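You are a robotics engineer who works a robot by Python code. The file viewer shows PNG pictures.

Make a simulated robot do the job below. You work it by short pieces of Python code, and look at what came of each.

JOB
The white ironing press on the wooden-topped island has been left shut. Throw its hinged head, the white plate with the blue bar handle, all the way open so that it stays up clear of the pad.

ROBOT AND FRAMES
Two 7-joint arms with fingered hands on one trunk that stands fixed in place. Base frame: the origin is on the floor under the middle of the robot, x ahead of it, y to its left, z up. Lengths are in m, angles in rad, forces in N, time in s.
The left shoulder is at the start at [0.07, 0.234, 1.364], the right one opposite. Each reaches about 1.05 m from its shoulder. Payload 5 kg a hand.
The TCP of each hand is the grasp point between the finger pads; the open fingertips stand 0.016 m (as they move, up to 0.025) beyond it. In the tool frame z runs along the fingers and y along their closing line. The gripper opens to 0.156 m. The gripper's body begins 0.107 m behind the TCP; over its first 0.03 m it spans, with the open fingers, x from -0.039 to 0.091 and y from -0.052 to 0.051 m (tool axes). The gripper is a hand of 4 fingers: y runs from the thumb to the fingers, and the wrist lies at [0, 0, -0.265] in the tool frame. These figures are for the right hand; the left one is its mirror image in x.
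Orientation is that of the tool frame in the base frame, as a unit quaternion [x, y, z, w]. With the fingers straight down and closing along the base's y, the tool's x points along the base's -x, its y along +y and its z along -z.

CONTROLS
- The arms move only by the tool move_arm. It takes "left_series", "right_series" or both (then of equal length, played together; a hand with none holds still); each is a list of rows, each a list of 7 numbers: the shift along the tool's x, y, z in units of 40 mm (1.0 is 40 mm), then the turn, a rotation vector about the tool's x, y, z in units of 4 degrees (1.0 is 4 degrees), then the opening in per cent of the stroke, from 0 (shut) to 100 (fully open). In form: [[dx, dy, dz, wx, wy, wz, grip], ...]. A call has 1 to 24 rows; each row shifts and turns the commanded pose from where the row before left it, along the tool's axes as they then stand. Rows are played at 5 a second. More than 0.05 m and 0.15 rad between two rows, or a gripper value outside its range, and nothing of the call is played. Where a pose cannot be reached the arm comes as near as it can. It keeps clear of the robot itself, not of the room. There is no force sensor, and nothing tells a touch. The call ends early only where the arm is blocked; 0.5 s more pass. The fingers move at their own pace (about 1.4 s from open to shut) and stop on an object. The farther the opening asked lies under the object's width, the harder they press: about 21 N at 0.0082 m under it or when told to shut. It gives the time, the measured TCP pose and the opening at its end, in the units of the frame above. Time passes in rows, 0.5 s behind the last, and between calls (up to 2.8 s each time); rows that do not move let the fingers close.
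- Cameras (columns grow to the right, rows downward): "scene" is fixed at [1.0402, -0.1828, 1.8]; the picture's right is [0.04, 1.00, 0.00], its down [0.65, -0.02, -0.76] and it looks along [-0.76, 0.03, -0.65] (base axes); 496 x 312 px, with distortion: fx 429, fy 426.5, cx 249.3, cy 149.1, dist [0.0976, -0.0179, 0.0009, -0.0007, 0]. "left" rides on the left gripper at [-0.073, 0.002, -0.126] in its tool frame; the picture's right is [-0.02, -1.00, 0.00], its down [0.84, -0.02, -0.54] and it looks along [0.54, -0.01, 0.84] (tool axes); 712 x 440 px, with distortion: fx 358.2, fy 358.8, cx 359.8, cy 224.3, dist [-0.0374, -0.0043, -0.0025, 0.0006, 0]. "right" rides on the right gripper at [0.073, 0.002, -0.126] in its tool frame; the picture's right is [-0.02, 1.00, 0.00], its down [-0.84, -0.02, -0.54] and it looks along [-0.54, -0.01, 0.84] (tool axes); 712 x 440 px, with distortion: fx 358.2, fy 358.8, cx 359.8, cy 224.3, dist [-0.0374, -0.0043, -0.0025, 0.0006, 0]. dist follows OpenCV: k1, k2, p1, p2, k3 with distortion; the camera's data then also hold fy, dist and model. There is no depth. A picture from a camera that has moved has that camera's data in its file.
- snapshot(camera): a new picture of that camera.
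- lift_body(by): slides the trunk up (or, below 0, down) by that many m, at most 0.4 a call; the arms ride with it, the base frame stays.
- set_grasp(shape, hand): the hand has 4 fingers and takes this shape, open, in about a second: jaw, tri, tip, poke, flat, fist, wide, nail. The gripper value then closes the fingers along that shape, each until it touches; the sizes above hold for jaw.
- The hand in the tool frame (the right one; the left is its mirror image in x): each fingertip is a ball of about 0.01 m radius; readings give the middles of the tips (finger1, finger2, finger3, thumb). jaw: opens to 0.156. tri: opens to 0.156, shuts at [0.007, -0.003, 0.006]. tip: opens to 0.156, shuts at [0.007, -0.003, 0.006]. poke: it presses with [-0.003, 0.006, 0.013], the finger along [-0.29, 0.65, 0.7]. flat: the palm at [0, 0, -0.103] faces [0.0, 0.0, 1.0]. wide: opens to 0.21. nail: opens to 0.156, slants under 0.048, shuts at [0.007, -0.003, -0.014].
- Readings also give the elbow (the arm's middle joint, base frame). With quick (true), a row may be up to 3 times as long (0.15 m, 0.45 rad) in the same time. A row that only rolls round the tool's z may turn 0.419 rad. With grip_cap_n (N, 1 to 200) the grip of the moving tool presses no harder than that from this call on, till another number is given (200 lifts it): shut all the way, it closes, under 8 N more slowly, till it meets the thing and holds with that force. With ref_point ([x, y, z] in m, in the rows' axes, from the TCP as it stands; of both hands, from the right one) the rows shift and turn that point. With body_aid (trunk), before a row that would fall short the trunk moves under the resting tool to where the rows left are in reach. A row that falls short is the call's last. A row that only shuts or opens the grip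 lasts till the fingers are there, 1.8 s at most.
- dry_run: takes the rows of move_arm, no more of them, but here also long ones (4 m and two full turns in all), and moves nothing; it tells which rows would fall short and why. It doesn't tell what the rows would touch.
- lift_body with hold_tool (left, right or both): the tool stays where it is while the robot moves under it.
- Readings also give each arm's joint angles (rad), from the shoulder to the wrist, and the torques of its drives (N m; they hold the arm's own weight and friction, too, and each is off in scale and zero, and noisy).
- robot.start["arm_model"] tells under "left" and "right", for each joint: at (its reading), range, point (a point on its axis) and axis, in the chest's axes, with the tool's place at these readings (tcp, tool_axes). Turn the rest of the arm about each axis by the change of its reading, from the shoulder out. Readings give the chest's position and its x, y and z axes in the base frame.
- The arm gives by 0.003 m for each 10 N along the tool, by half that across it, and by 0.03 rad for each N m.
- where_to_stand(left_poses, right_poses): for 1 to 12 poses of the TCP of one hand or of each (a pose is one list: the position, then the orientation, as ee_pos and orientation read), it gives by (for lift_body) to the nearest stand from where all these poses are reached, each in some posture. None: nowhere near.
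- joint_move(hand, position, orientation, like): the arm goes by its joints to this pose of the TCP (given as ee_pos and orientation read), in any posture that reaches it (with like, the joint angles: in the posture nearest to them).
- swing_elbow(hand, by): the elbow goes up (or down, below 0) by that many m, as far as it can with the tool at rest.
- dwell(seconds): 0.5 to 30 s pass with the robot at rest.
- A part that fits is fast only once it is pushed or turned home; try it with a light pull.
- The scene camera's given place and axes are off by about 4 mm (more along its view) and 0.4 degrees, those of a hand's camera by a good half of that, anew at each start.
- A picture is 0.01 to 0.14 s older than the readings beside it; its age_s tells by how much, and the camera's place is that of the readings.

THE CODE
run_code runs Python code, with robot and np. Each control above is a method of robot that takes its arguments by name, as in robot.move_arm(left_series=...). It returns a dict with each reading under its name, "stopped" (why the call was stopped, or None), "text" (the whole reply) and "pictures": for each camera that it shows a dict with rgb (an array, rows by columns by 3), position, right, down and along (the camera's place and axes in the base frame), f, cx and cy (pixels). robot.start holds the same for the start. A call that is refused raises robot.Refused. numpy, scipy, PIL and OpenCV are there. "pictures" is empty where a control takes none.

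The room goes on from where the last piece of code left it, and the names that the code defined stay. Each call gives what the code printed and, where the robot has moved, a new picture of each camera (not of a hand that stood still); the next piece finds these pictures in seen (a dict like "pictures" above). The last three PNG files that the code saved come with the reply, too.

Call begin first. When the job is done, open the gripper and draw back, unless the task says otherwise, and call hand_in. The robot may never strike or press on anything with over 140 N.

Request:
begin()

```text
The code runs in /workdir/runs/start0.
clock: 0.0
left_ee_pos: [0.534, -0.0268, 1.4677]
left_orientation: [0.001, 1.0, 0.0, 0.0]
left_gripper_width: 0.1559
left_shape: jaw
left_fingertips: [[-0.0221, 0.0882, 0.0062], [0.0213, 0.0877, 0.0064], [0.0217, -0.0884, 0.0069], [-0.0221, -0.0878, 0.0055]]
left_joint angles: [2.101, 0.321, -1.44, 1.204, -1.173, 2.011, -0.562]
left_joint torques: [25.15, 2.86, 15.0, -3.25, 0.82, 0.04, 0.33]
left_elbow: [0.3647, 0.3131, 1.5422]
right_ee_pos: [0.3491, -0.2878, 1.4246]
right_orientation: [-0.001, 1.0, 0.0, 0.0]
right_gripper_width: 0.1557
right_shape: jaw
right_fingertips: [[0.0223, 0.0869, 0.0064], [-0.0224, 0.0872, 0.0055], [-0.0213, -0.0875, 0.0056], [0.0224, -0.0869, 0.0056]]
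right_joint angles: [0.431, 2.187, 0.162, 2.044, -0.752, 1.808, 2.058]
right_joint torques: [7.9, 11.76, 9.07, -8.04, 1.14, 0.04, 0.02]
right_elbow: [0.0154, -0.5186, 1.568]
trunk travel left (down, up): [-0.75, 0.19]
chest position: [0.0005, -0.0008, 1.3638]
chest axes: [[1.0, 0.0, -0.0001], [0.0, 1.0, 0.0002], [0.0001, -0.0002, 1.0]]
at 0 s; pictures: scene, right, left
```

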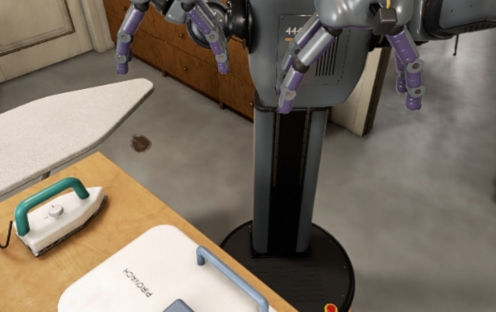

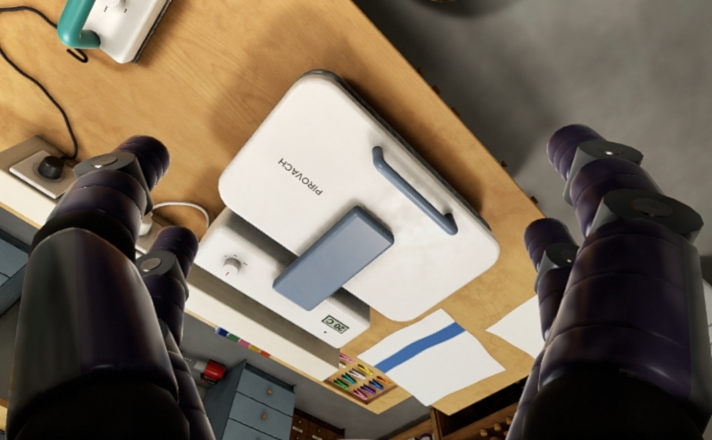

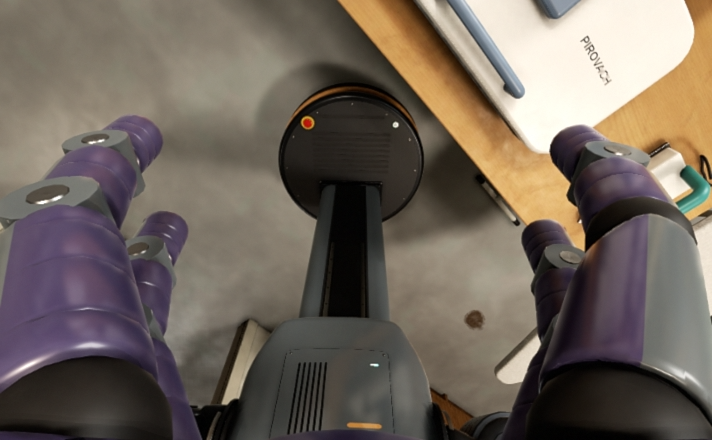

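```python
import numpy as np, cv2
from PIL import Image
print(robot.start.keys())
for k,p in robot.start['pictures'].items():
    print(k,{a:b for a,b in p.items() if a!='rgb'})
    Image.fromarray(p['rgb']).resize((p['rgb'].shape[1]*2,p['rgb'].shape[0]*2),Image.LANCZOS).save(f'{k}0.png')
print(robot.start['arm_model'])
```

```text
dict_keys(['stopped', 'text', 'clock', 'left_ee_pos', 'left_orientation', 'left_gripper_width', 'left_shape', 'left_fingertips', 'left_joint angles', 'left_joint torques', 'left_elbow', 'right_ee_pos', 'right_orientation', 'right_gripper_width', 'right_shape', 'right_fingertips', 'right_joint angles', 'right_joint torques', 'right_elbow', 'trunk travel left (down, up)', 'chest position', 'chest axes', 'pictures', 'arm_model'])
scene {'position': array([ 1.0402, -0.1828,  1.8   ]), 'right': array([0.0355, 0.9994, 0.    ]), 'down': array([ 0.6452, -0.0229, -0.7637]), 'along': array([-0.7632,  0.0271, -0.6456]), 'f': 429.0, 'cx': 249.3, 'cy': 149.1, 'fy': 426.5, 'dist': array([ 0.0976, -0.0179,  0.0009, -0.0007,  0.    ]), 'model': 'radial', 'age_s': 0.098}
right {'position': array([ 0.277 , -0.2864,  1.5496]), 'right': array([2.350e-02, 9.997e-01, 3.000e-04]), 'down': array([ 0.839 , -0.0198,  0.5439]), 'along': array([ 0.5437, -0.0125, -0.8392]), 'f': 358.2, 'cx': 359.8, 'cy': 224.3, 'fy': 358.8, 'dist': array([-0.0374, -0.0043, -0.0025,  0.0006,  0.    ]), 'model': 'radial', 'age_s': 0.104}
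left {'position': array([ 0.607 , -0.0229,  1.5937]), 'right': array([ 0.0238, -0.9997, -0.0017]), 'down': array([-0.8384, -0.0209,  0.5446]), 'along': array([-0.5445, -0.0114, -0.8386]), 'f': 358.2, 'cx': 359.8, 'cy': 224.3, 'fy': 358.8, 'dist': array([-0.0374, -0.0043, -0.0025,  0.0006,  0.    ]), 'model': 'radial', 'age_s': 0.11}
{'left': {'at': [2.10068, 0.32097, -1.43902, 1.20445, -1.17304, 2.00992, -0.56287], 'range': [[-1.15192, 2.96706], [-0.40143, 2.56563], [-2.56563, 2.56563], [0.03491, 2.51327], [-2.86234, 2.86234], [-2.00713, 2.00713], [-3.00197, 3.00197]], 'point': [[0.0698, 0.1572, 0.0001], [0.0698, 0.2338, 0.0001], [0.1561, 0.2671, 0.0506], [0.3642, 0.3138, 0.1775], [0.4523, 0.231, 0.2466], [0.5337, -0.0251, 0.3688], [0.5338, -0.0251, 0.3138]], 'axis': [[0.0, -1.0, 0.0002], [-0.5056, 0.0001, 0.8628], [-0.8187, -0.3155, -0.4797], [0.5369, -0.1248, -0.8343], [-0.4832, 0.7652, -0.4254], [0.8455, 0.5339, 0.0001], [-0.0002, 0.0002, 1.0]], 'slides': [False, False, False, False, False, False, False], 'tcp': [0.5338, -0.0251, 0.1042], 'tool_axes': [[-1.0, -0.0004, -0.0002], [-0.0004, 1.0, -0.0002], [0.0002, -0.0002, -1.0]]}, 'right': {'at': [0.43162, 2.1869, 0.16301, 2.04378, -0.75136, 1.80851, 2.05844], 'range': [[-1.15192, 2.96706], [-0.40143, 2.56563], [-2.56563, 2.56563], [0.03491, 2.51327], [-2.86234, 2.86234], [-2.00713, 2.00713], [-3.00197, 3.00197]], 'point': [[0.0698, -0.1568, 0.0001], [0.0698, -0.2334, 0.0001], [0.0443, -0.3194, 0.0555], [0.0124, -0.5171, 0.2021], [0.1341, -0.4779, 0.2573], [0.349, -0.2871, 0.325], [0.349, -0.2871, 0.27]], 'axis': [[0.0, -1.0, 0.0002], [-0.9082, -0.0001, -0.4185], [-0.2418, -0.8161, 0.5249], [-0.4845, 0.5702, 0.6634], [0.8585, 0.4554, 0.2356], [-0.4686, 0.8834, -0.0001], [0.0002, 0.0, -1.0]], 'slides': [False, False, False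, False, False, False, False], 'tcp': [0.349, -0.2871, 0.0603], 'tool_axes': [[-1.0, -0.0001, -0.0002], [-0.0001, 1.0, 0.0], [0.0002, 0.0, -1.0]]}}
at 0 s; pictures: scene0.png, right0.png, left0.png
```

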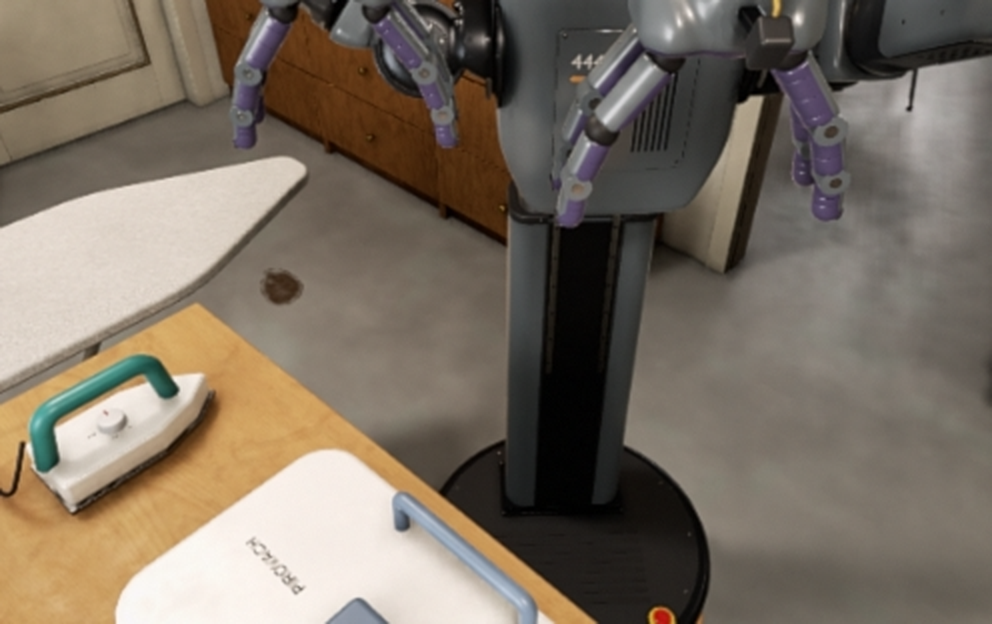

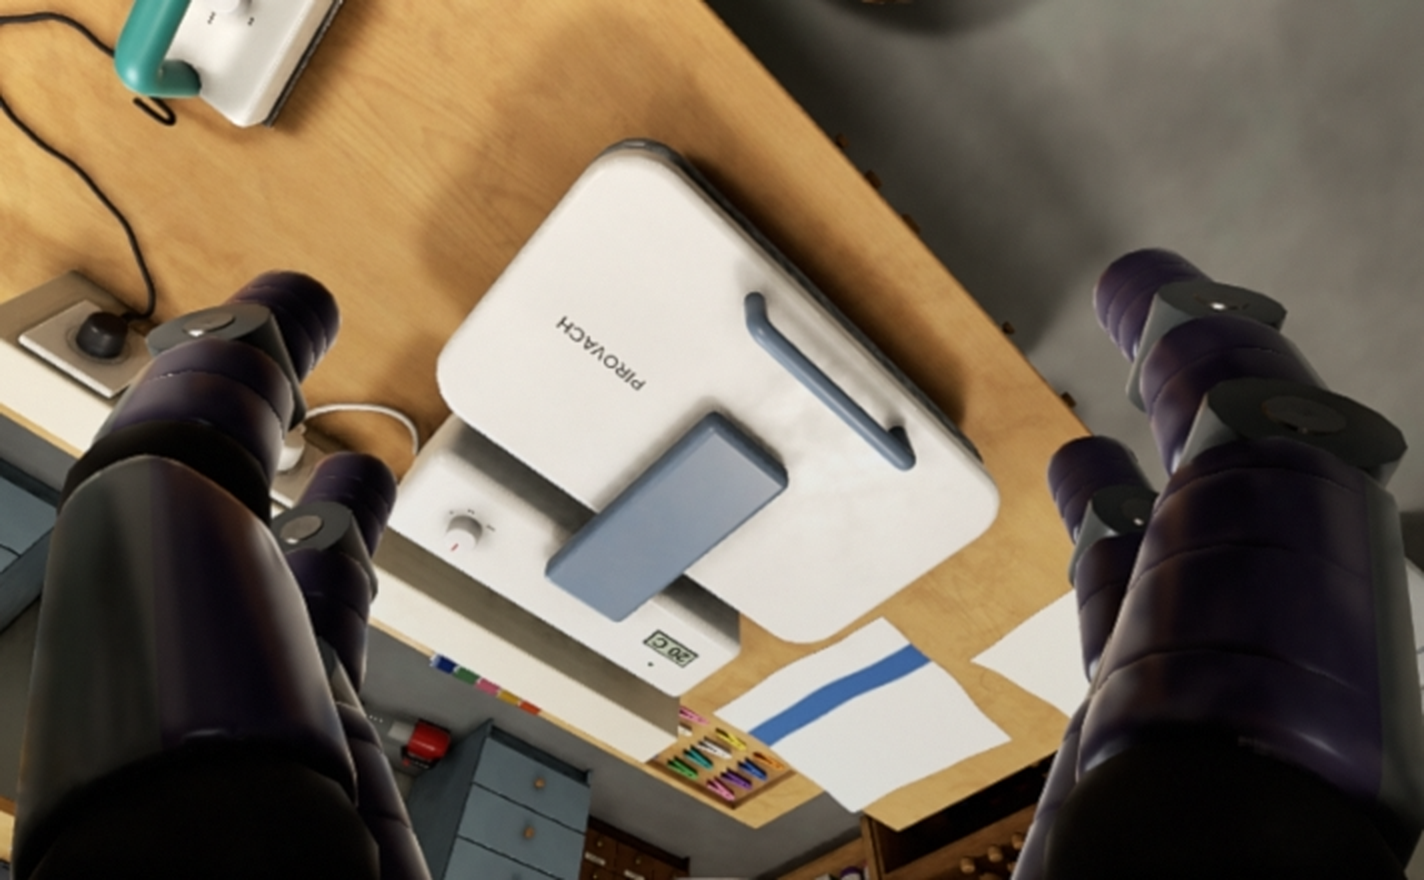

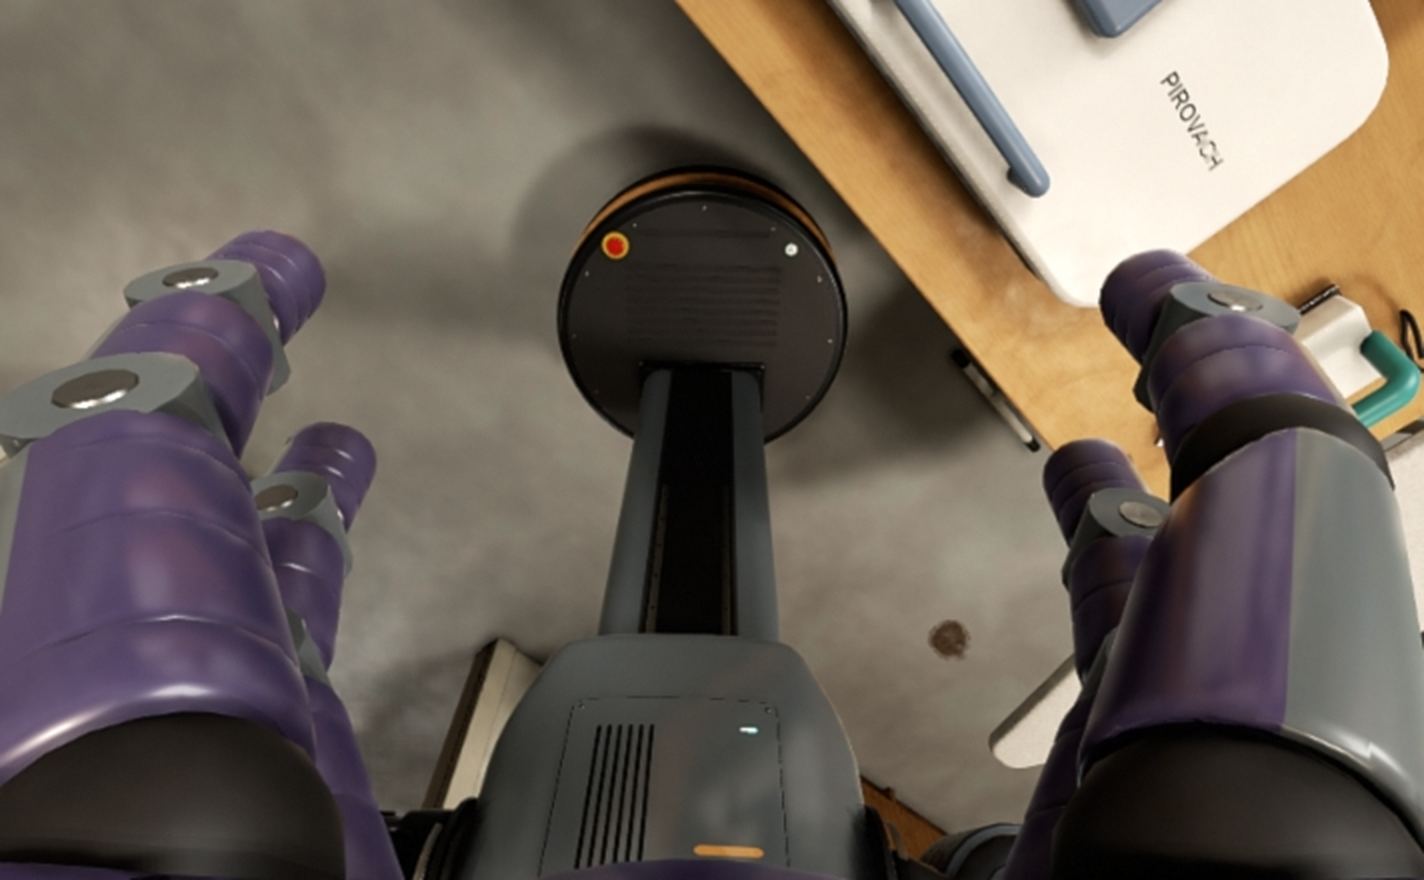

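```python
from scipy.spatial.transform import Rotation as R
def KK(p): return np.array([[p['f'],0,p['cx']],[0,p['fy'],p['cy']],[0,0,1.]])
def ray(p,uv):
    n=cv2.undistortPoints(np.array([[uv]],float),KK(p),np.array(p['dist'],float))[0,0]
    d=n[0]*np.array(p['right'])+n[1]*np.array(p['down'])+np.array(p['along'])
    return np.array(p['position']),d/np.linalg.norm(d)
def proj(p,X):
    X=np.atleast_2d(X)-np.array(p['position'])
    C=np.stack([X@p['right'],X@p['down'],X@p['along']],1)
    return cv2.projectPoints(C,np.zeros(3),np.zeros(3),KK(p),np.array(p['dist'],float))[0][:,0]
def tri(obs):
    A=np.zeros((3,3));b=np.zeros(3);rs=[]
    for p,uv in obs:
        o,d=ray(p,uv);M=np.eye(3)-np.outer(d,d);A+=M;b+=M@o;rs.append((o,M))
    X=np.linalg.solve(A,b)
    return X,[round(float(np.linalg.norm(M@(X-o))),4) for o,M in rs]
def onz(p,uv,z):
    o,d=ray(p,uv);return o+d*(z-o[2])/d[2]
P0=robot.start['pictures'];S,Rr,L=P0['scene'],P0['right'],P0['left']
h=lambda u,v:((u-.5)/2,(v-.5)/2)
np.set_printoptions(precision=4,suppress=True)
print('handle A',tri([(S,h(402,500)),(Rr,h(757,322)),(L,h(1037,184))]))
print('handle B',tri([(S,h(526,602)),(Rr,h(904,460))]))
print('foot A',tri([(S,h(402,526)),(Rr,h(753,301)),(L,h(1018,176))]))
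print('H end',tri([(S,h(251,545)),(Rr,h(563,323)),(L,h(1215,164))]))
print('P end',tri([(S,h(299,589)),(Rr,h(640,386)),(L,h(1170,79))]))
print('arm corner',tri([(S,h(358,600)),(Rr,h(714,417)),(L,h(1108,30))]))
def crop(p,box,s,name):
    im=Image.fromarray(p['rgb']).crop(box);im.resize((im.width*s,im.height*s),Image.BICUBIC).save(name)
crop(Rr,(180,50,520,370),4,'c1.png')
```

```text
handle A (array([ 0.4878, -0.262 ,  1.0531]), [0.0052, 0.0019, 0.0063])
handle B (array([ 0.6075, -0.1426,  1.0616]), [0.0003, 0.0003])
foot A (array([ 0.4869, -0.264 ,  1.0097]), [0.0044, 0.0014, 0.0051])
H end (array([ 0.5022, -0.4195,  1.009 ]), [0.0052, 0.0011, 0.0044])
P end (array([ 0.5594, -0.3607,  1.013 ]), [0.006, 0.0003, 0.0058])
arm corner (array([ 0.5853, -0.2983,  1.0271]), [0.0077, 0.0019, 0.0086])
at 0 s; pictures: c1.png
```

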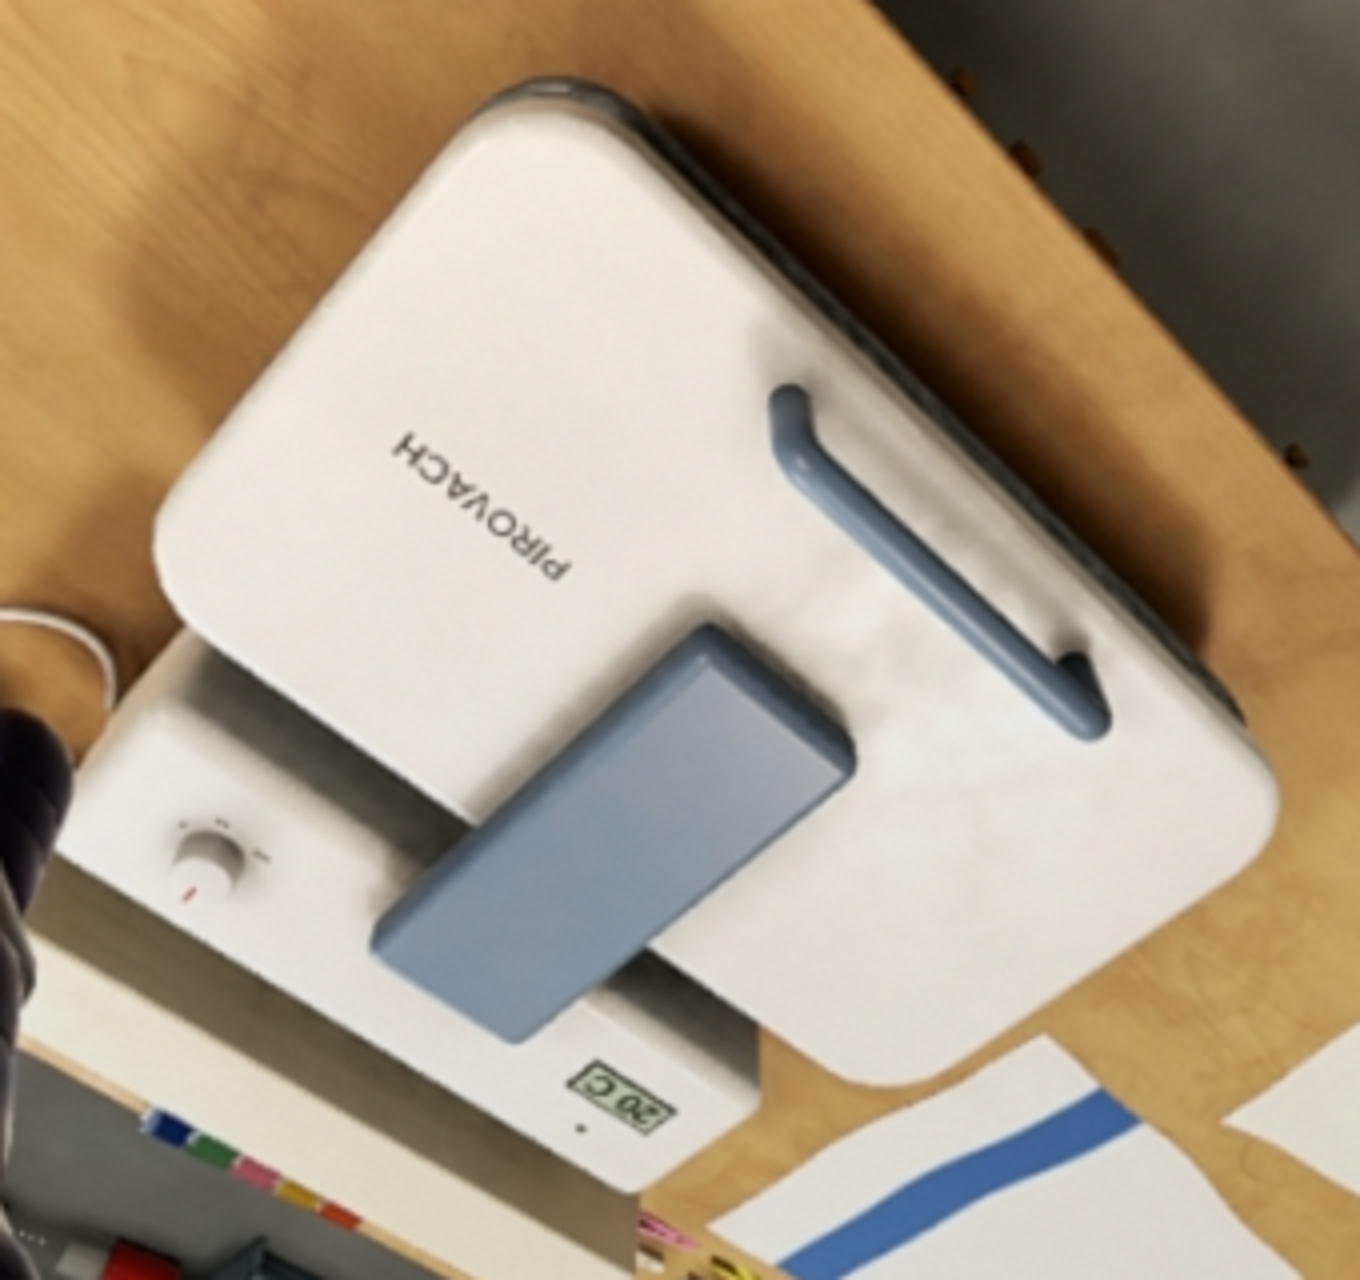

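```python
c=lambda u,v:(180+(u+.5)/4-.5,50+(v+.5)/4-.5)
u_=np.array([1,1,0])/2**.5; b_=np.array([1,-1,0])/2**.5; z_=np.array([0,0,1.])
H0=np.array([0.548,-0.202,1.055])
def loc(X): X=np.array(X);return np.array([(X-H0)@u_,(X-H0)@b_,X[2]])
def wor(u,b,z): X=H0+u*u_+b*b_;X[2]=z;return X
for n,uv,z in [('arm f1',(708,655),1.04),('arm f2',(845,775),1.04),('arm b1',(378,948),1.04),('arm b2',(515,1040),1.04),('plate back',(470,820),1.01),('plate back2',(660,950),1.01),('plate front',(900,450),1.01),('plate side',(300,335),1.01),('plate side2',(1100,975),1.01),('box b1',(55,855),1.01),('box b2',(630,1195),1.01),('box f1',(165,710),1.01),('box f2',(755,1100),1.01),('wall1',(30,940),1.0),('wall2',(630,1265),1.0)]:
    X=onz(Rr,c(*uv),z);print(n,X,loc(X))
state=dict(robot.start)
def pose(hand,r=None):
    r=r or state
    return np.array(r[hand+'_ee_pos']),R.from_quat(r[hand+'_orientation'])
def rows_path(p,Q,wps,grip,ds=0.03,da=0.1):
    rows=[]
    for (p1,Q1) in wps:
        p1=np.array(p1,float)
        rv=(Q.inv()*Q1).as_rotvec()
        n=max(1,int(np.ceil(max(np.linalg.norm(p1-p)/ds,np.linalg.norm(rv)/da))))
        dp=(p1-p)/n
        for i in range(n):
            rows.append(list(Q.inv().apply(dp)/0.04)+list(np.degrees(rv/n)/4)+[grip])
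            Q=Q*R.from_rotvec(rv/n)
        p=p1
    return [[float(x) for x in r] for r in rows]
def show(r,hand):
    print('t',r['clock'],'stopped',r['stopped'],'pos',np.array(r[hand+'_ee_pos']),'loc',loc(r[hand+'_ee_pos']),'q',np.array(r[hand+'_orientation']),'w',r[hand+'_gripper_width'])
    print('  joints',np.array(r[hand+'_joint angles']),'tau',np.array(r[hand+'_joint torques']),'elbow',np.array(r[hand+'_elbow']),'chest',r['chest position'][2])
def play(hand,rows,**kw):
    global state
    for i in range(0,len(rows),24):
        r=robot.move_arm(**{hand+'_series':rows[i:i+24]},**kw);state=r
        if r['stopped']: print(r['text']);break
    show(r,hand);return r
def go(hand,p1,Q1,grip,ds=0.03,da=0.1,**kw):
    p,Q=pose(hand)
    return play(hand,rows_path(p,Q,[(p1,Q1)],grip,ds,da),**kw)
def frame(z,y):
    z=np.array(z,float);z/=np.linalg.norm(z);y=np.array(y,float);y-=z*(y@z);y/=np.linalg.norm(y)
    return R.from_matrix(np.stack([np.cross(y,z),y,z],1))
help(robot.dry_run)
help(robot.where_to_stand)
```

```text
arm f1 [ 0.5854 -0.2988  1.04  ] [-0.0419  0.0949  1.04  ]
arm f2 [ 0.6483 -0.2404  1.04  ] [0.0438 0.0981 1.04  ]
arm b1 [ 0.7458 -0.4618  1.04  ] [-0.0439  0.3236  1.04  ]
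arm b2 [ 0.8093 -0.4024  1.04  ] [0.0431 0.3265 1.04  ]
plate back [ 0.6925 -0.4153  1.01  ] [-0.0487  0.253   1.01  ]
plate back2 [ 0.7776 -0.3288  1.01  ] [0.0727 0.252  1.01  ]
plate front [ 0.509  -0.2193  1.01  ] [-0.0398 -0.0154  1.01  ]
plate side [ 0.4555 -0.4534  1.01  ] [-0.2431  0.1124  1.01  ]
plate side2 [ 0.8009 -0.1029  1.01  ] [0.2489 0.1088 1.01  ]
box b1 [ 0.7101 -0.6216  1.01  ] [-0.182   0.4113  1.01  ]
box b2 [ 0.9701 -0.3555  1.01  ] [0.1899 0.407  1.01  ]
box f1 [ 0.627  -0.5469  1.01  ] [-0.188   0.2997  1.01  ]
box f2 [ 0.8903 -0.2817  1.01  ] [0.1856 0.2984 1.01  ]
wall1 [ 0.7744 -0.6573  1.    ] [-0.1618  0.482   1.    ]
wall2 [ 1.0506 -0.3608  1.    ] [0.2431 0.4677 1.    ]
Help on function call in module __main__:

call(**given)

Help on function call in module __main__:

call(**given)
at 0 s; pictures: none, as the robot has not moved
```

```python
a=np.radians(20)
Q1=frame(-z_*np.cos(a)+u_*np.sin(a), -b_)
p1=wor(-0.33,0.27,1.27)
print(p1,Q1.as_matrix())
p,Q=pose('right')
rows=rows_path(p,Q,[(p1,Q1)],100)
print(len(rows));print(robot.dry_run(right_series=rows)['text'])
```

```text
[ 0.5056 -0.6263  1.27  ] [[-0.6645 -0.7071  0.2418]
 [-0.6645  0.7071  0.2418]
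 [-0.342  -0.     -0.9397]]
14
every row is in reach
right fingertips at the last pose, as now bent (base frame): [[0.43, -0.578, 1.257], [0.46, -0.549, 1.272], [0.582, -0.672, 1.272], [0.553, -0.701, 1.257]]
at 0 s; pictures: scene
```

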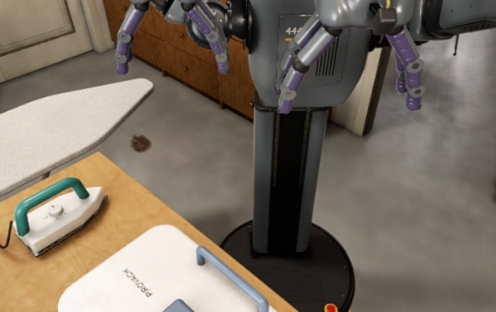

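```python
r=play('right',rows)
V1=robot.snapshot(camera='right')['pictures']['right']
crop(V1,(0,0,712,440),2,'v1.png')
```

```text
t 3.3 stopped None pos [ 0.5057 -0.6246  1.269 ] loc [-0.3287  0.2689  1.269 ] q [-0.376  0.91   0.071  0.16 ] w 0.1557
  joints [ 0.827  1.803 -0.702  1.379 -1.122  1.587  0.473] tau [11.04 19.36 14.75 -1.14  1.51 -0.28  0.01] elbow [ 0.0433 -0.5818  1.4251] chest 1.3655
at 3 s; pictures: scene, right, v1.png
```

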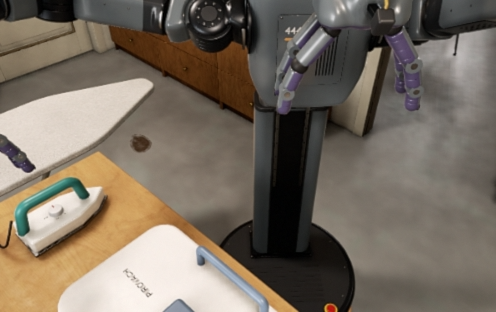

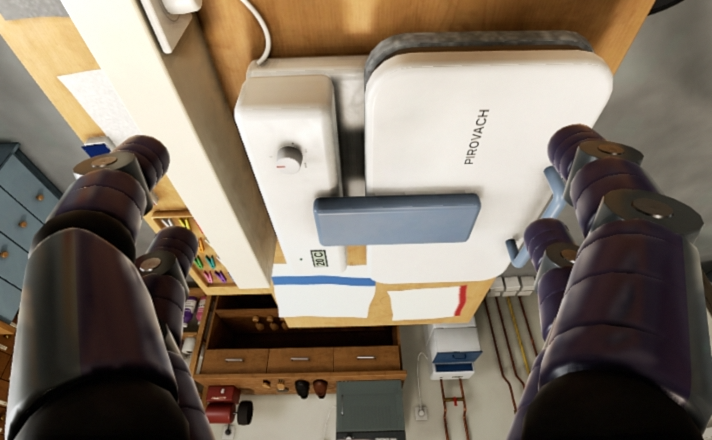

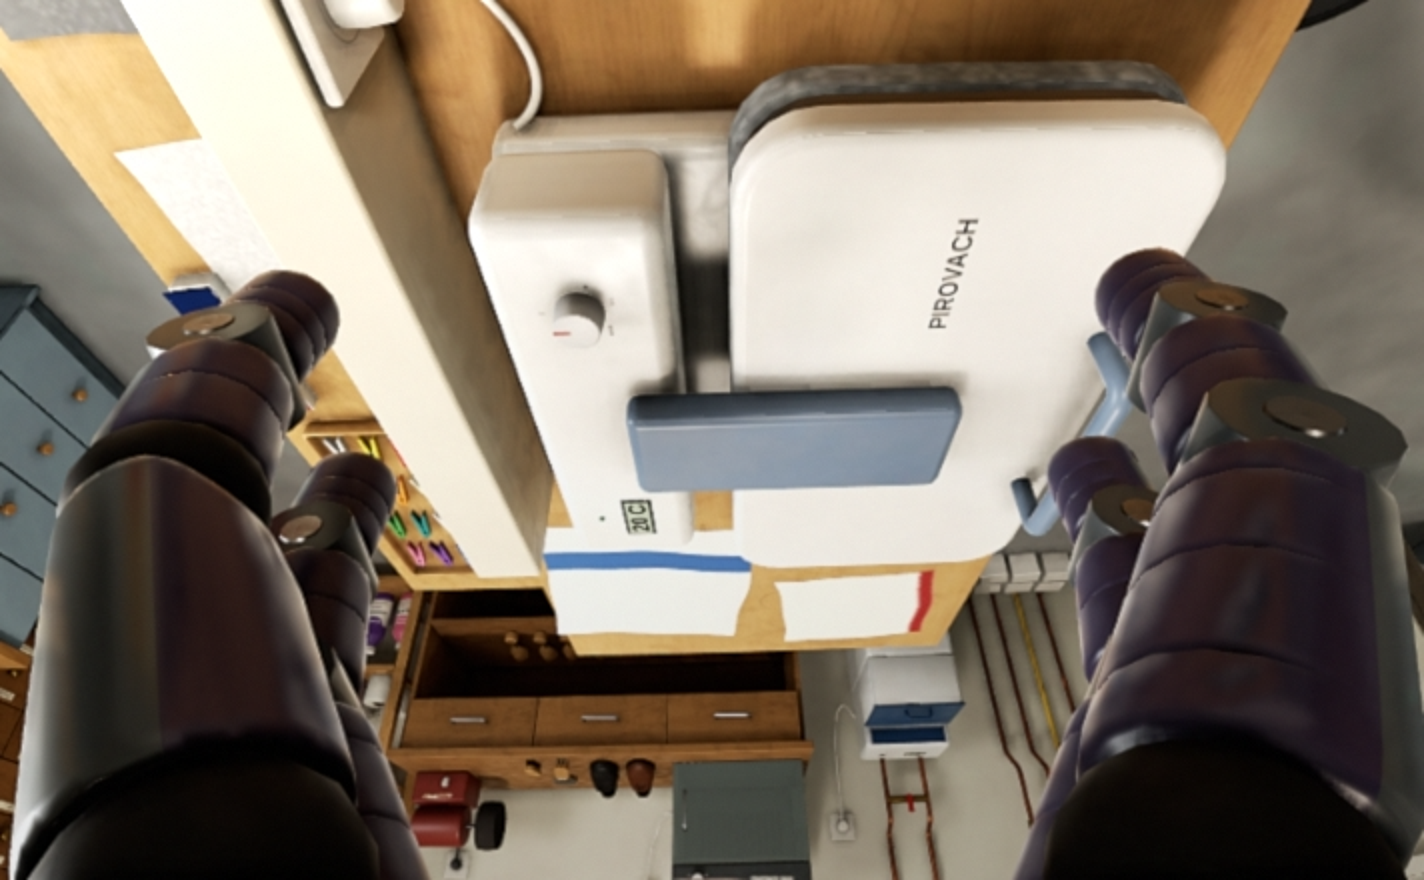

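```python
def T(n,obs):
    X,e=tri(obs);print(n,X,'loc',loc(X),e);return X
T('H',[(Rr,h(563,323)),(V1,h(968,226))])
T('P',[(Rr,h(640,386)),(V1,h(938,322))])
T('arm f1 top',[(Rr,c(708,658)),(V1,h(951,413))])
T('arm f2 top',[(Rr,c(843,775)),(V1,h(930,481))])
T('arm b1 top',[(Rr,c(380,950)),(V1,h(634,422))])
T('arm b2 top',[(Rr,c(515,1040)),(V1,h(645,489))])
T('knob mark',[(Rr,c(190,894)),(V1,h(561,333))])
T('led',[(Rr,c(580,1128)),(V1,h(602,519))])
T('disp',[(Rr,c(622,1097)),(V1,h(637,517))])
T('handle B',[(Rr,h(904,460)),(V1,h(1037,523))])
T('handle A',[(Rr,h(757,325)),(V1,h(1122,397))])
T('foot A',[(Rr,h(753,301)),(V1,h(1099,343))])
T('foot B',[(Rr,h(897,433)),(V1,h(1020,486))])
T('paper corner',[(Rr,h(972,660)),(V1,h(776,583))])
T('wall end',[(Rr,h(645,762)),(V1,h(478,577))])
crop(V1,(220,120,520,300),5,'c1.png')
```

```text
H [ 0.5045 -0.418   1.0113] loc [-0.1834  0.122   1.0113] [0.0023, 0.0023]
P [ 0.5623 -0.3612  1.0083] loc [-0.1025  0.1227  1.0083] [0.0001, 0.0001]
arm f1 top [ 0.5948 -0.2989  1.0309] loc [-0.0355  0.1016  1.0309] [0.002, 0.002]
arm f2 top [ 0.6523 -0.2408  1.0362] loc [0.0463 0.1012 1.0362] [0.001, 0.001]
arm b1 top [ 0.7564 -0.4641  1.0333] loc [-0.0379  0.3327  1.0333] [0.0023, 0.0023]
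arm b2 top [ 0.818  -0.4042  1.0346] loc [0.0479 0.3338 1.0346] [0.0021, 0.0021]
knob mark [ 0.7214 -0.551   1.0299] loc [-0.1242  0.3694  1.0299] [0.0018, 0.0018]
led [ 0.9131 -0.3804  1.0111] loc [0.132  0.3843 1.0111] [0.0021, 0.0021]
disp [ 0.8919 -0.3556  1.008 ] loc [0.1345 0.3518 1.008 ] [0.0023, 0.0023]
handle B [ 0.614  -0.1402  1.0532] loc [0.0904 0.003  1.0532] [0.0007, 0.0007]
handle A [ 0.4917 -0.2635  1.0584] loc [-0.0833  0.0037  1.0584] [0.0039, 0.0039]
foot A [ 0.491  -0.2646  1.0105] loc [-0.0846  0.004   1.0105] [0.0033, 0.0033]
foot B [ 0.6177 -0.1365  1.0092] loc [0.0956 0.0029 1.0092] [0.0032, 0.0032]
paper corner [1.0757 0.0481 0.8766] loc [0.55   0.1962 0.8766] [0.0016, 0.0016]
wall end [ 1.1089 -0.4029  1.0056] loc [0.2546 0.5387 1.0056] [0.0027, 0.0027]
at 3 s; pictures: c1.png
```

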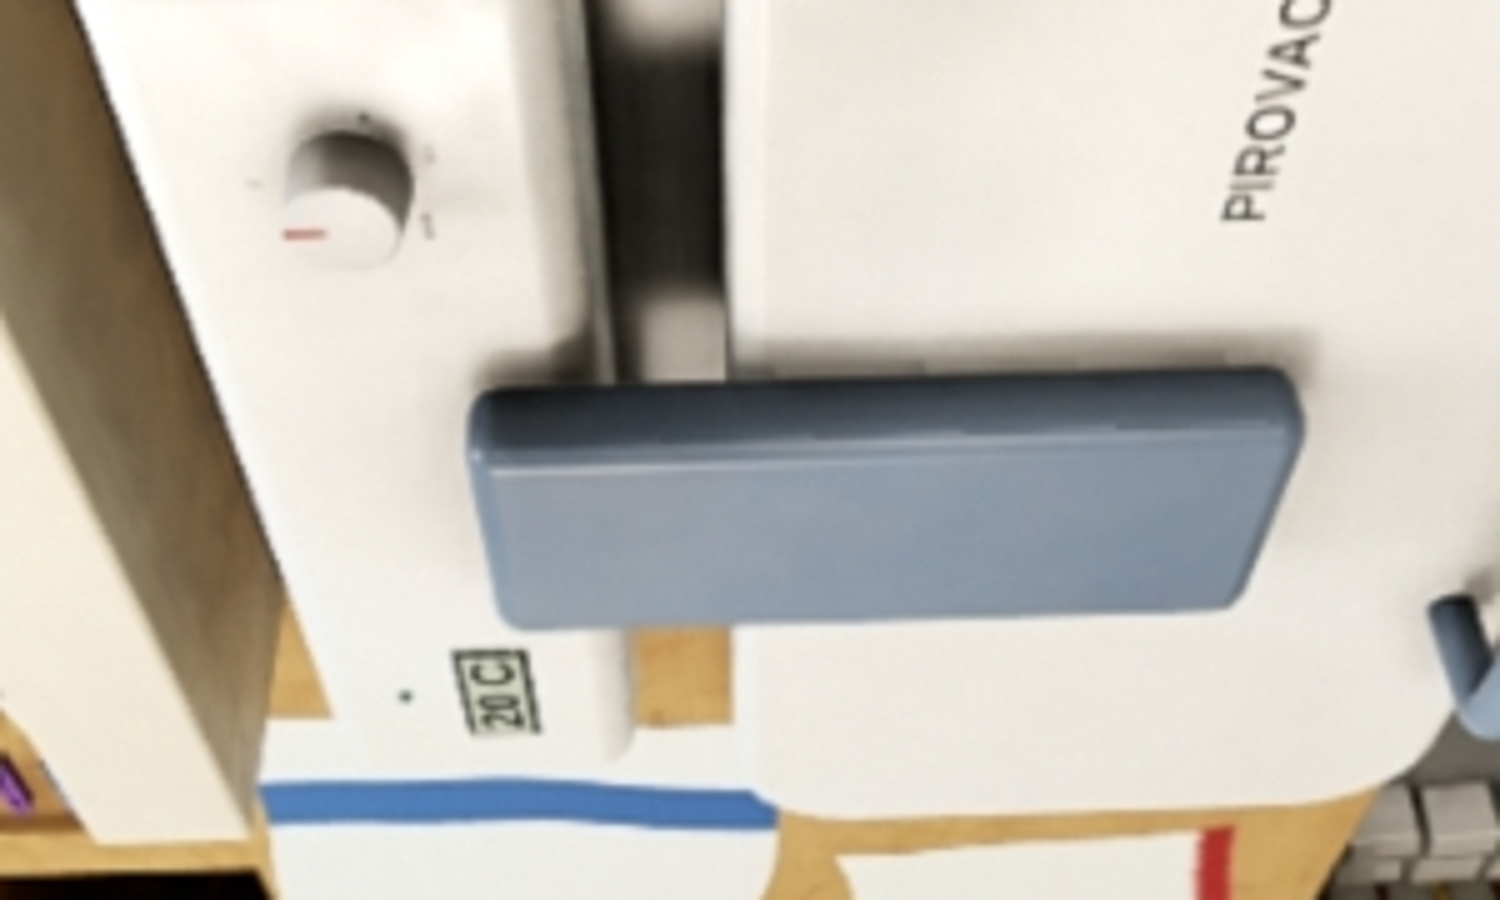

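```python
HB=np.array([0.003,1.054]); HG=np.array([0.33,1.015])
def arc(th,HG=None,P=None):
    HG=globals()['HG'] if HG is None else HG; P=HB if P is None else P
    t=np.radians(th);d=P-HG
    return HG+np.array([d[0]*np.cos(t)+d[1]*np.sin(t),-d[0]*np.sin(t)+d[1]*np.cos(t)])
def toolQ(pitch,sgn):
    a=np.radians(pitch)
    return frame(b_*np.cos(a)-z_*np.sin(a), sgn*(z_*np.cos(a)+b_*np.sin(a)))
def PQ(p,Q): return [float(x) for x in list(p)+list(Q.as_quat())]
for sgn in (1,-1):
  for ths in ([0,20,40,60],[0,20,40,60,75],[60,75,90],[90,100]):
    ps=[PQ(wor(-0.01,*arc(t)),toolQ(t+10-t*0.2,sgn)) for t in ths]
    try:
        r=robot.where_to_stand(right_poses=ps);print(sgn,ths,r['text'][:300])
    except robot.Refused as e: print(e)
dv=-u_*0.88+b_*0.47;dv/=np.linalg.norm(dv)
a=np.radians(30)
zz=-z_*np.cos(a)+dv*np.sin(a);xx=dv*np.cos(a)+z_*np.sin(a)
QL=frame(zz,np.cross(zz,xx));pL=wor(0.42,-0.05,1.25)
p,Q=pose('left');rowsL=rows_path(p,Q,[(pL,QL)],100,0.04,0.14);print(len(rowsL),pL)
print(robot.dry_run(left_series=rowsL)['text'])
```

```text
1 [0, 20, 40, 60] by: 0.0
1 [0, 20, 40, 60, 75] by: 0.1
1 [60, 75, 90] by: None
1 [90, 100] by: None
-1 [0, 20, 40, 60] by: -0.1
-1 [0, 20, 40, 60, 75] by: 0.1
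-1 [60, 75, 90] by: None
-1 [90, 100] by: None
10 [0.8096 0.1303 1.25  ]
left hand would fall short: row 10 (row 10: joint 4 at its end (1 is at the shoulder); short by 0.016 m and 0.052 rad; another posture of the arm reaches the last pose; with body_aid the robot looks for a place from which the rows are in reach)
left fingertips at the last pose, as now bent (base frame): [[0.728, 0.173, 1.236], [0.717, 0.137, 1.258], [0.886, 0.086, 1.258], [0.897, 0.123, 1.236]]
at 3 s; pictures: scene
```

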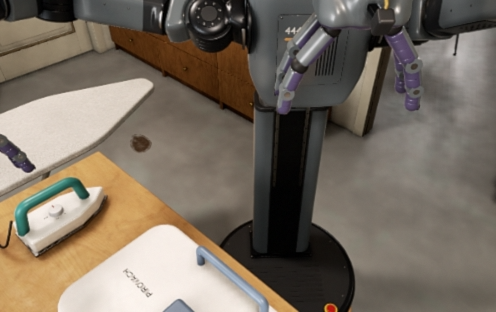

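```python
from scipy.optimize import least_squares
AM=robot.start['arm_model']
def fk(hand,q,cz):
    m=AM[hand];Rm=np.eye(3);t=np.zeros(3);pts=[]
    for i in range(7):
        ax=np.array(m['axis'][i]);pt=np.array(m['point'][i])
        pts.append(Rm@pt+t)
        Ri=R.from_rotvec(ax/np.linalg.norm(ax)*(q[i]-m['at'][i])).as_matrix()
        t=t+Rm@(pt-Ri@pt);Rm=Rm@Ri
    o=np.array([0,0,cz])
    return Rm@np.array(m['tcp'])+t+o, Rm@np.array(m['tool_axes']).T, np.array(pts)+o
def ik(hand,p,Q,cz,q0):
    rg=np.array(AM[hand]['range']);lo,hi=rg[:,0]+.03,rg[:,1]-.03
    Qm=Q.as_matrix()
    def f(q):
        a,B,_=fk(hand,q,cz)
        return np.r_[a-p,0.3*R.from_matrix(B@Qm.T).as_rotvec(),0.002*(q-q0)]
    s=least_squares(f,np.clip(q0,lo+1e-3,hi-1e-3),bounds=(lo,hi),max_nfev=60)
    return s.x,np.linalg.norm(s.fun[:6])
qn=np.array(state['right_joint angles'])
print(fk('right',qn,1.3655)[0],state['right_ee_pos'])
for sgn in (1,-1):
  for cz in (1.365,1.5):
    q=qn.copy();print('sgn',sgn,'cz',cz)
    if sgn==1: q[6]=-1
    for t in (0,20,40,60,70,80,90):
        q,e=ik('right',wor(-0.01,*arc(t)),toolQ(t+10-t*0.2,sgn),cz,q)
        pts=fk('right',q,cz)[2]
        print(t,np.round(q,2),round(e,4),'elbow',np.round(pts[3],2),'wr',round(np.linalg.norm(pts[5]-pts[1]),3))
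```

```text
[ 0.5046 -0.6229  1.2708] [0.5057, -0.6246, 1.269]
sgn 1 cz 1.365
0 [ 1.87  0.17 -2.42  2.   -2.3   1.98 -0.45] 0.0001 elbow [ 0.41 -0.27  1.44] wr 0.443
20 [ 2.23  0.55 -2.29  2.18 -2.14  1.73 -0.82] 0.0 elbow [ 0.33 -0.39  1.54] wr 0.378
40 [ 2.41  0.88 -2.21  2.03 -1.92  1.58 -1.35] 0.0 elbow [ 0.25 -0.49  1.53] wr 0.421
60 [ 2.37  0.94 -2.13  1.61 -1.67  1.55 -1.82] 0.0 elbow [ 0.24 -0.5   1.52] wr 0.543
70 [ 2.3   0.89 -2.1   1.32 -1.54  1.56 -2.04] 0.0 elbow [ 0.26 -0.49  1.52] wr 0.618
80 [ 2.18  0.77 -2.06  0.94 -1.42  1.61 -2.28] 0.0 elbow [ 0.3  -0.46  1.51] wr 0.696
90 [ 1.96  0.45 -2.02  0.19 -1.31  1.74 -2.67] 0.0002 elbow [ 0.38 -0.36  1.48] wr 0.774
sgn 1 cz 1.5
0 [ 1.5   0.13 -2.44  1.71 -2.52  1.98 -0.43] 0.0001 elbow [ 0.42 -0.26  1.45] wr 0.535
20 [ 1.88  0.46 -2.33  2.05 -2.36  1.75 -0.66] 0.0 elbow [ 0.39 -0.37  1.58] wr 0.429
40 [ 2.14  0.84 -2.25  2.05 -2.14  1.5  -1.14] 0.0 elbow [ 0.29 -0.48  1.62] wr 0.421
60 [ 2.17  1.   -2.14  1.72 -1.83  1.4  -1.67] 0.0 elbow [ 0.26 -0.51  1.61] wr 0.516
70 [ 2.12  0.97 -2.1   1.45 -1.66  1.4  -1.92] 0.0 elbow [ 0.27 -0.51  1.6 ] wr 0.586
80 [ 2.02  0.88 -2.04  1.11 -1.5   1.43 -2.17] 0.0 elbow [ 0.3  -0.48  1.59] wr 0.663
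90 [ 1.87  0.68 -1.98  0.6  -1.35  1.53 -2.47] 0.0 elbow [ 0.35 -0.43  1.57] wr 0.744
sgn -1 cz 1.365
0 [ 1.87  0.17 -2.42  2.   -2.3   1.98  2.69] 0.0001 elbow [ 0.41 -0.27  1.44] wr 0.443
20 [ 2.23  0.55 -2.29  2.18 -2.14  1.73  2.32] 0.0 elbow [ 0.33 -0.39  1.54] wr 0.378
40 [ 2.41  0.88 -2.21  2.03 -1.92  1.58  1.79] 0.0 elbow [ 0.25 -0.49  1.53] wr 0.421
60 [ 2.37  0.94 -2.13  1.61 -1.67  1.55  1.33] 0.0 elbow [ 0.24 -0.5   1.52] wr 0.544
70 [ 2.3   0.88 -2.1   1.32 -1.54  1.56  1.1 ] 0.0 elbow [ 0.26 -0.49  1.52] wr 0.618
80 [ 2.18  0.77 -2.06  0.94 -1.42  1.61  0.86] 0.0 elbow [ 0.3  -0.46  1.51] wr 0.696
90 [ 1.96  0.45 -2.02  0.19 -1.31  1.74  0.47] 0.0002 elbow [ 0.38 -0.36  1.48] wr 0.774
sgn -1 cz 1.5
0 [ 1.5   0.14 -2.44  1.71 -2.52  1.98  2.71] 0.0001 elbow [ 0.42 -0.26  1.45] wr 0.535
20 [ 1.88  0.46 -2.33  2.05 -2.36  1.75  2.48] 0.0 elbow [ 0.39 -0.37  1.58] wr 0.429
40 [ 2.14  0.84 -2.25  2.05 -2.14  1.51  2.  ] 0.0 elbow [ 0.29 -0.48  1.62] wr 0.421
60 [ 2.17  1.   -2.14  1.72 -1.83  1.4   1.47] 0.0 elbow [ 0.26 -0.51  1.61] wr 0.516
70 [ 2.12  0.97 -2.1   1.45 -1.66  1.4   1.22] 0.0 elbow [ 0.27 -0.51  1.6 ] wr 0.586
80 [ 2.02  0.88 -2.04  1.11 -1.5   1.43  0.97] 0.0 elbow [ 0.3  -0.48  1.59] wr 0.663
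90 [ 1.87  0.68 -1.98  0.6  -1.35  1.53  0.67] 0.0 elbow [ 0.35 -0.43  1.57] wr 0.744
at 3 s; pictures: none, as the robot has not moved
```

```python
dv=-u_*0.80+b_*0.60;dv/=np.linalg.norm(dv)
a=np.radians(42)
zz=-z_*np.cos(a)+dv*np.sin(a);xx=dv*np.cos(a)+z_*np.sin(a)
QL=frame(zz,np.cross(zz,xx));pL=wor(0.38,-0.10,1.22)
p,Q=pose('left');rowsL=rows_path(p,Q,[(wor(0.36,-0.10,1.42),Q),(pL,QL)],100,0.04,0.12);print(len(rowsL),pL)
t=robot.dry_run(left_series=rowsL)['text'];print(t)
if 'every row is in reach' in t:
    r=play('left',rowsL)
    L1=robot.snapshot(camera='left')['pictures']['left'];crop(L1,(0,0,712,440),2,'l1.png')
```

```text
21 [0.746  0.1374 1.22  ]
every row is in reach
left fingertips at the last pose, as now bent (base frame): [[0.659, 0.164, 1.203], [0.654, 0.132, 1.233], [0.828, 0.107, 1.233], [0.833, 0.14, 1.203]]
t 8.0 stopped None pos [0.7439 0.1401 1.222 ] loc [ 0.3804 -0.1034  1.222 ] q [-0.613  0.703 -0.238 -0.271] w 0.1559
  joints [ 1.606  0.691 -1.614  0.927 -0.801  1.503  0.072] tau [31.    0.23 16.2   0.87  1.75  0.07  0.27] elbow [0.3635 0.4326 1.3711] chest 1.3622
at 8 s; pictures: scene, left, l1.png
```

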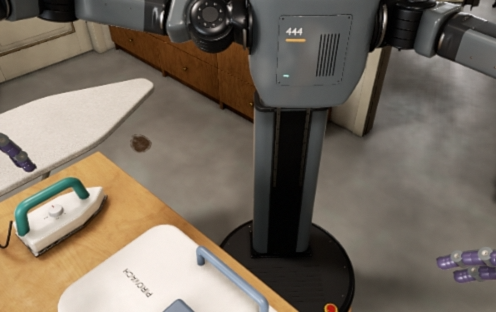

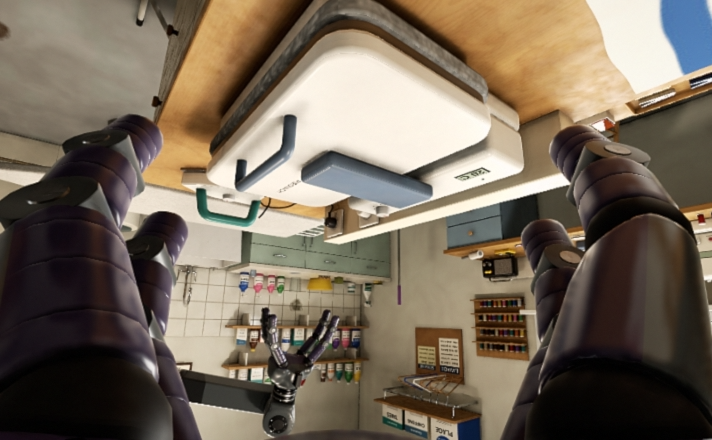

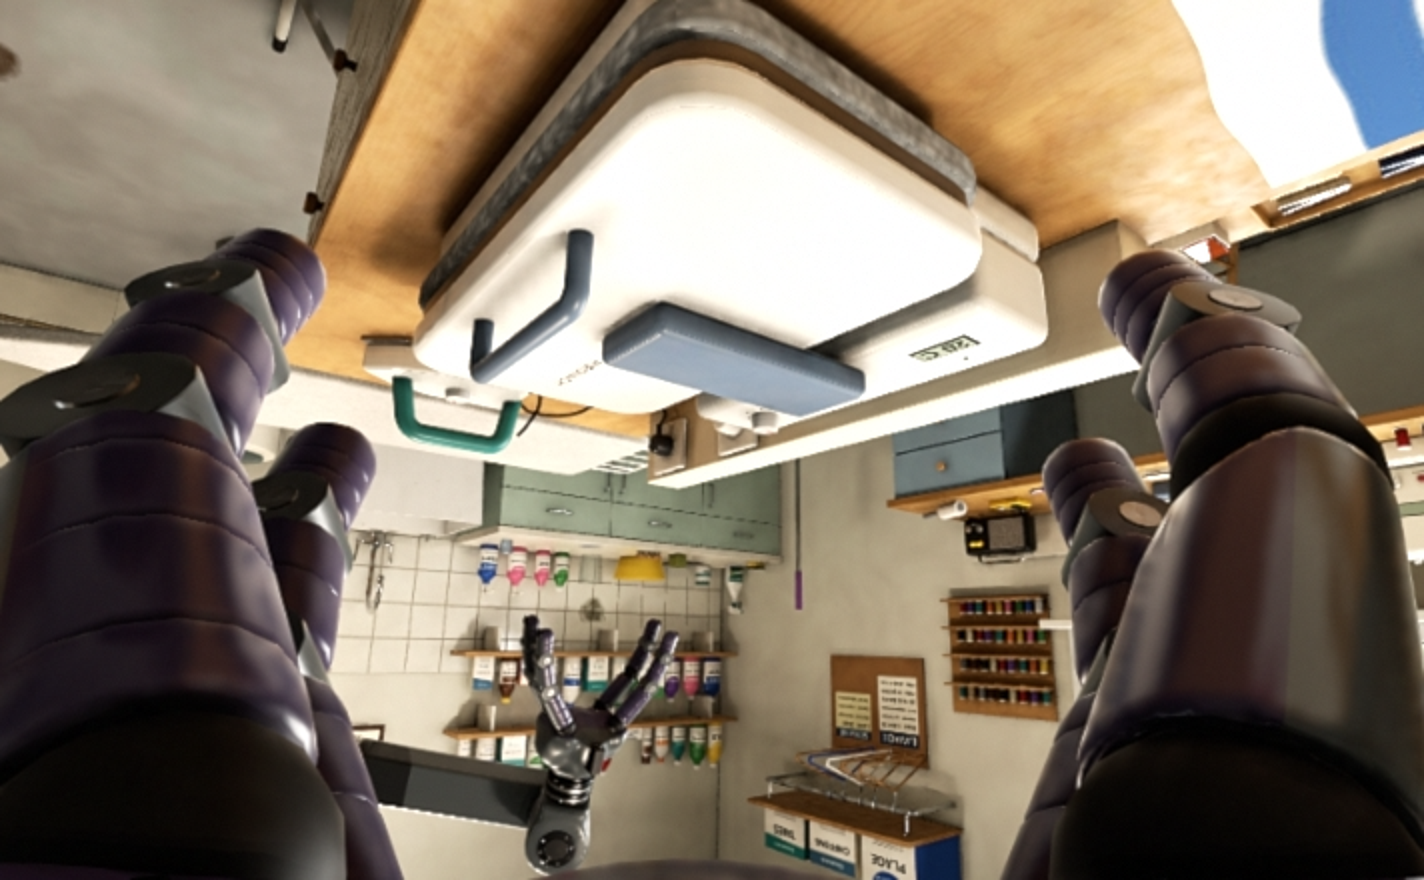

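```python
T('handle B',[(Rr,h(904,460)),(V1,h(1037,523)),(L1,h(573,308))])
T('handle A',[(Rr,h(757,322)),(L1,h(480,373))])
T('foot B',[(Rr,h(897,433)),(V1,h(1020,486)),(L1,h(580,236))])
T('foot A',[(Rr,h(753,301)),(V1,h(1099,343)),(L1,h(484,324))])
T('led',[(Rr,c(580,1128)),(V1,h(602,519)),(L1,h(965,358))])
def tz(pitch): return toolQ(pitch,-1).apply([0,0,1])
G=wor(0.0,0.003,1.054)
pre=G-tz(35)*0.08
p,Q=pose('right')
rows=rows_path(p,Q,[(wor(-0.05,-0.03,1.25),toolQ(65,-1)),(pre,toolQ(35,-1))],100,0.04,0.12)
print(len(rows));print(robot.dry_run(right_series=rows)['text'])
wps=[(pre,toolQ(35,-1)),(G,toolQ(35,-1))]+[(wor(0,*arc(t)),toolQ(35+t*0.65,-1)) for t in range(10,81,10)]
rr=rows_path(p,Q,[(wor(-0.05,-0.03,1.25),toolQ(65,-1))]+wps,100,1,3)
print(len(rr));print(robot.dry_run(right_series=rr)['text'])
```

```text
handle B [ 0.6121 -0.1414  1.0551] loc [0.0882 0.0024 1.0551] [0.0004, 0.0021, 0.0018]
handle A [ 0.4881 -0.2637  1.0509] loc [-0.0859  0.0013  1.0509] [0.0002, 0.0002]
foot B [ 0.6169 -0.1347  1.0077] loc [0.0963 0.0012 1.0077] [0.0024, 0.0045, 0.0033]
foot A [ 0.4905 -0.2625  1.008 ] loc [-0.0835  0.0021  1.008 ] [0.0031, 0.0044, 0.003]
led [ 0.9155 -0.3793  1.0075] loc [0.1345 0.3852 1.0075] [0.0016, 0.0036, 0.0028]
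16
every row is in reach
right fingertips at the last pose, as now bent (base frame): [[0.455, -0.145, 1.022], [0.486, -0.114, 1.022], [0.556, -0.185, 1.165], [0.525, -0.216, 1.165]]
11
every row is in reach
right fingertips at the last pose, as now bent (base frame): [[0.69, -0.38, 1.331], [0.721, -0.349, 1.331], [0.844, -0.471, 1.34], [0.813, -0.502, 1.34]]
at 8 s; pictures: scene
```

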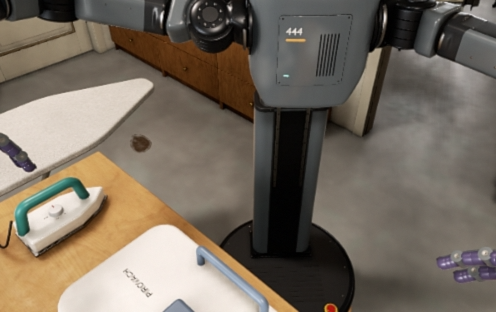

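```python
rows=rows_path(p,Q,[(wor(-0.05,-0.03,1.25),toolQ(65,-1)),(pre,toolQ(35,-1))],29,0.03,0.1)
r=play('right',rows)
print(r['right_fingertips'])
def views(tag=''):
    a=robot.snapshot(camera='left')['pictures']['left'];b=robot.snapshot(camera='right')['pictures']['right']
    Image.fromarray(a['rgb']).rotate(180).resize((1424,880),Image.LANCZOS).save('lv.png')
    return a,b
L2,R2=views()
crop(R2,(0,0,712,440),2,'r2.png')
```

```text
t 12.7 stopped None pos [ 0.4984 -0.1617  1.0956] loc [-0.0066 -0.0636  1.0956] q [-0.341  0.819 -0.426  0.178] w 0.0449
  joints [ 1.92   0.499 -2.059  2.192 -2.128  1.876  2.424] tau [20.11 -0.01 11.61 -1.    0.05  0.91 -0.05] elbow [ 0.3773 -0.3735  1.4592] chest 1.3637
[[0.0221, 0.0319, 0.0063], [-0.0224, 0.0316, 0.0053], [-0.0214, -0.0322, 0.0057], [0.0218, -0.0323, 0.0076]]
at 13 s; pictures: scene, right, lv.png, r2.png
```

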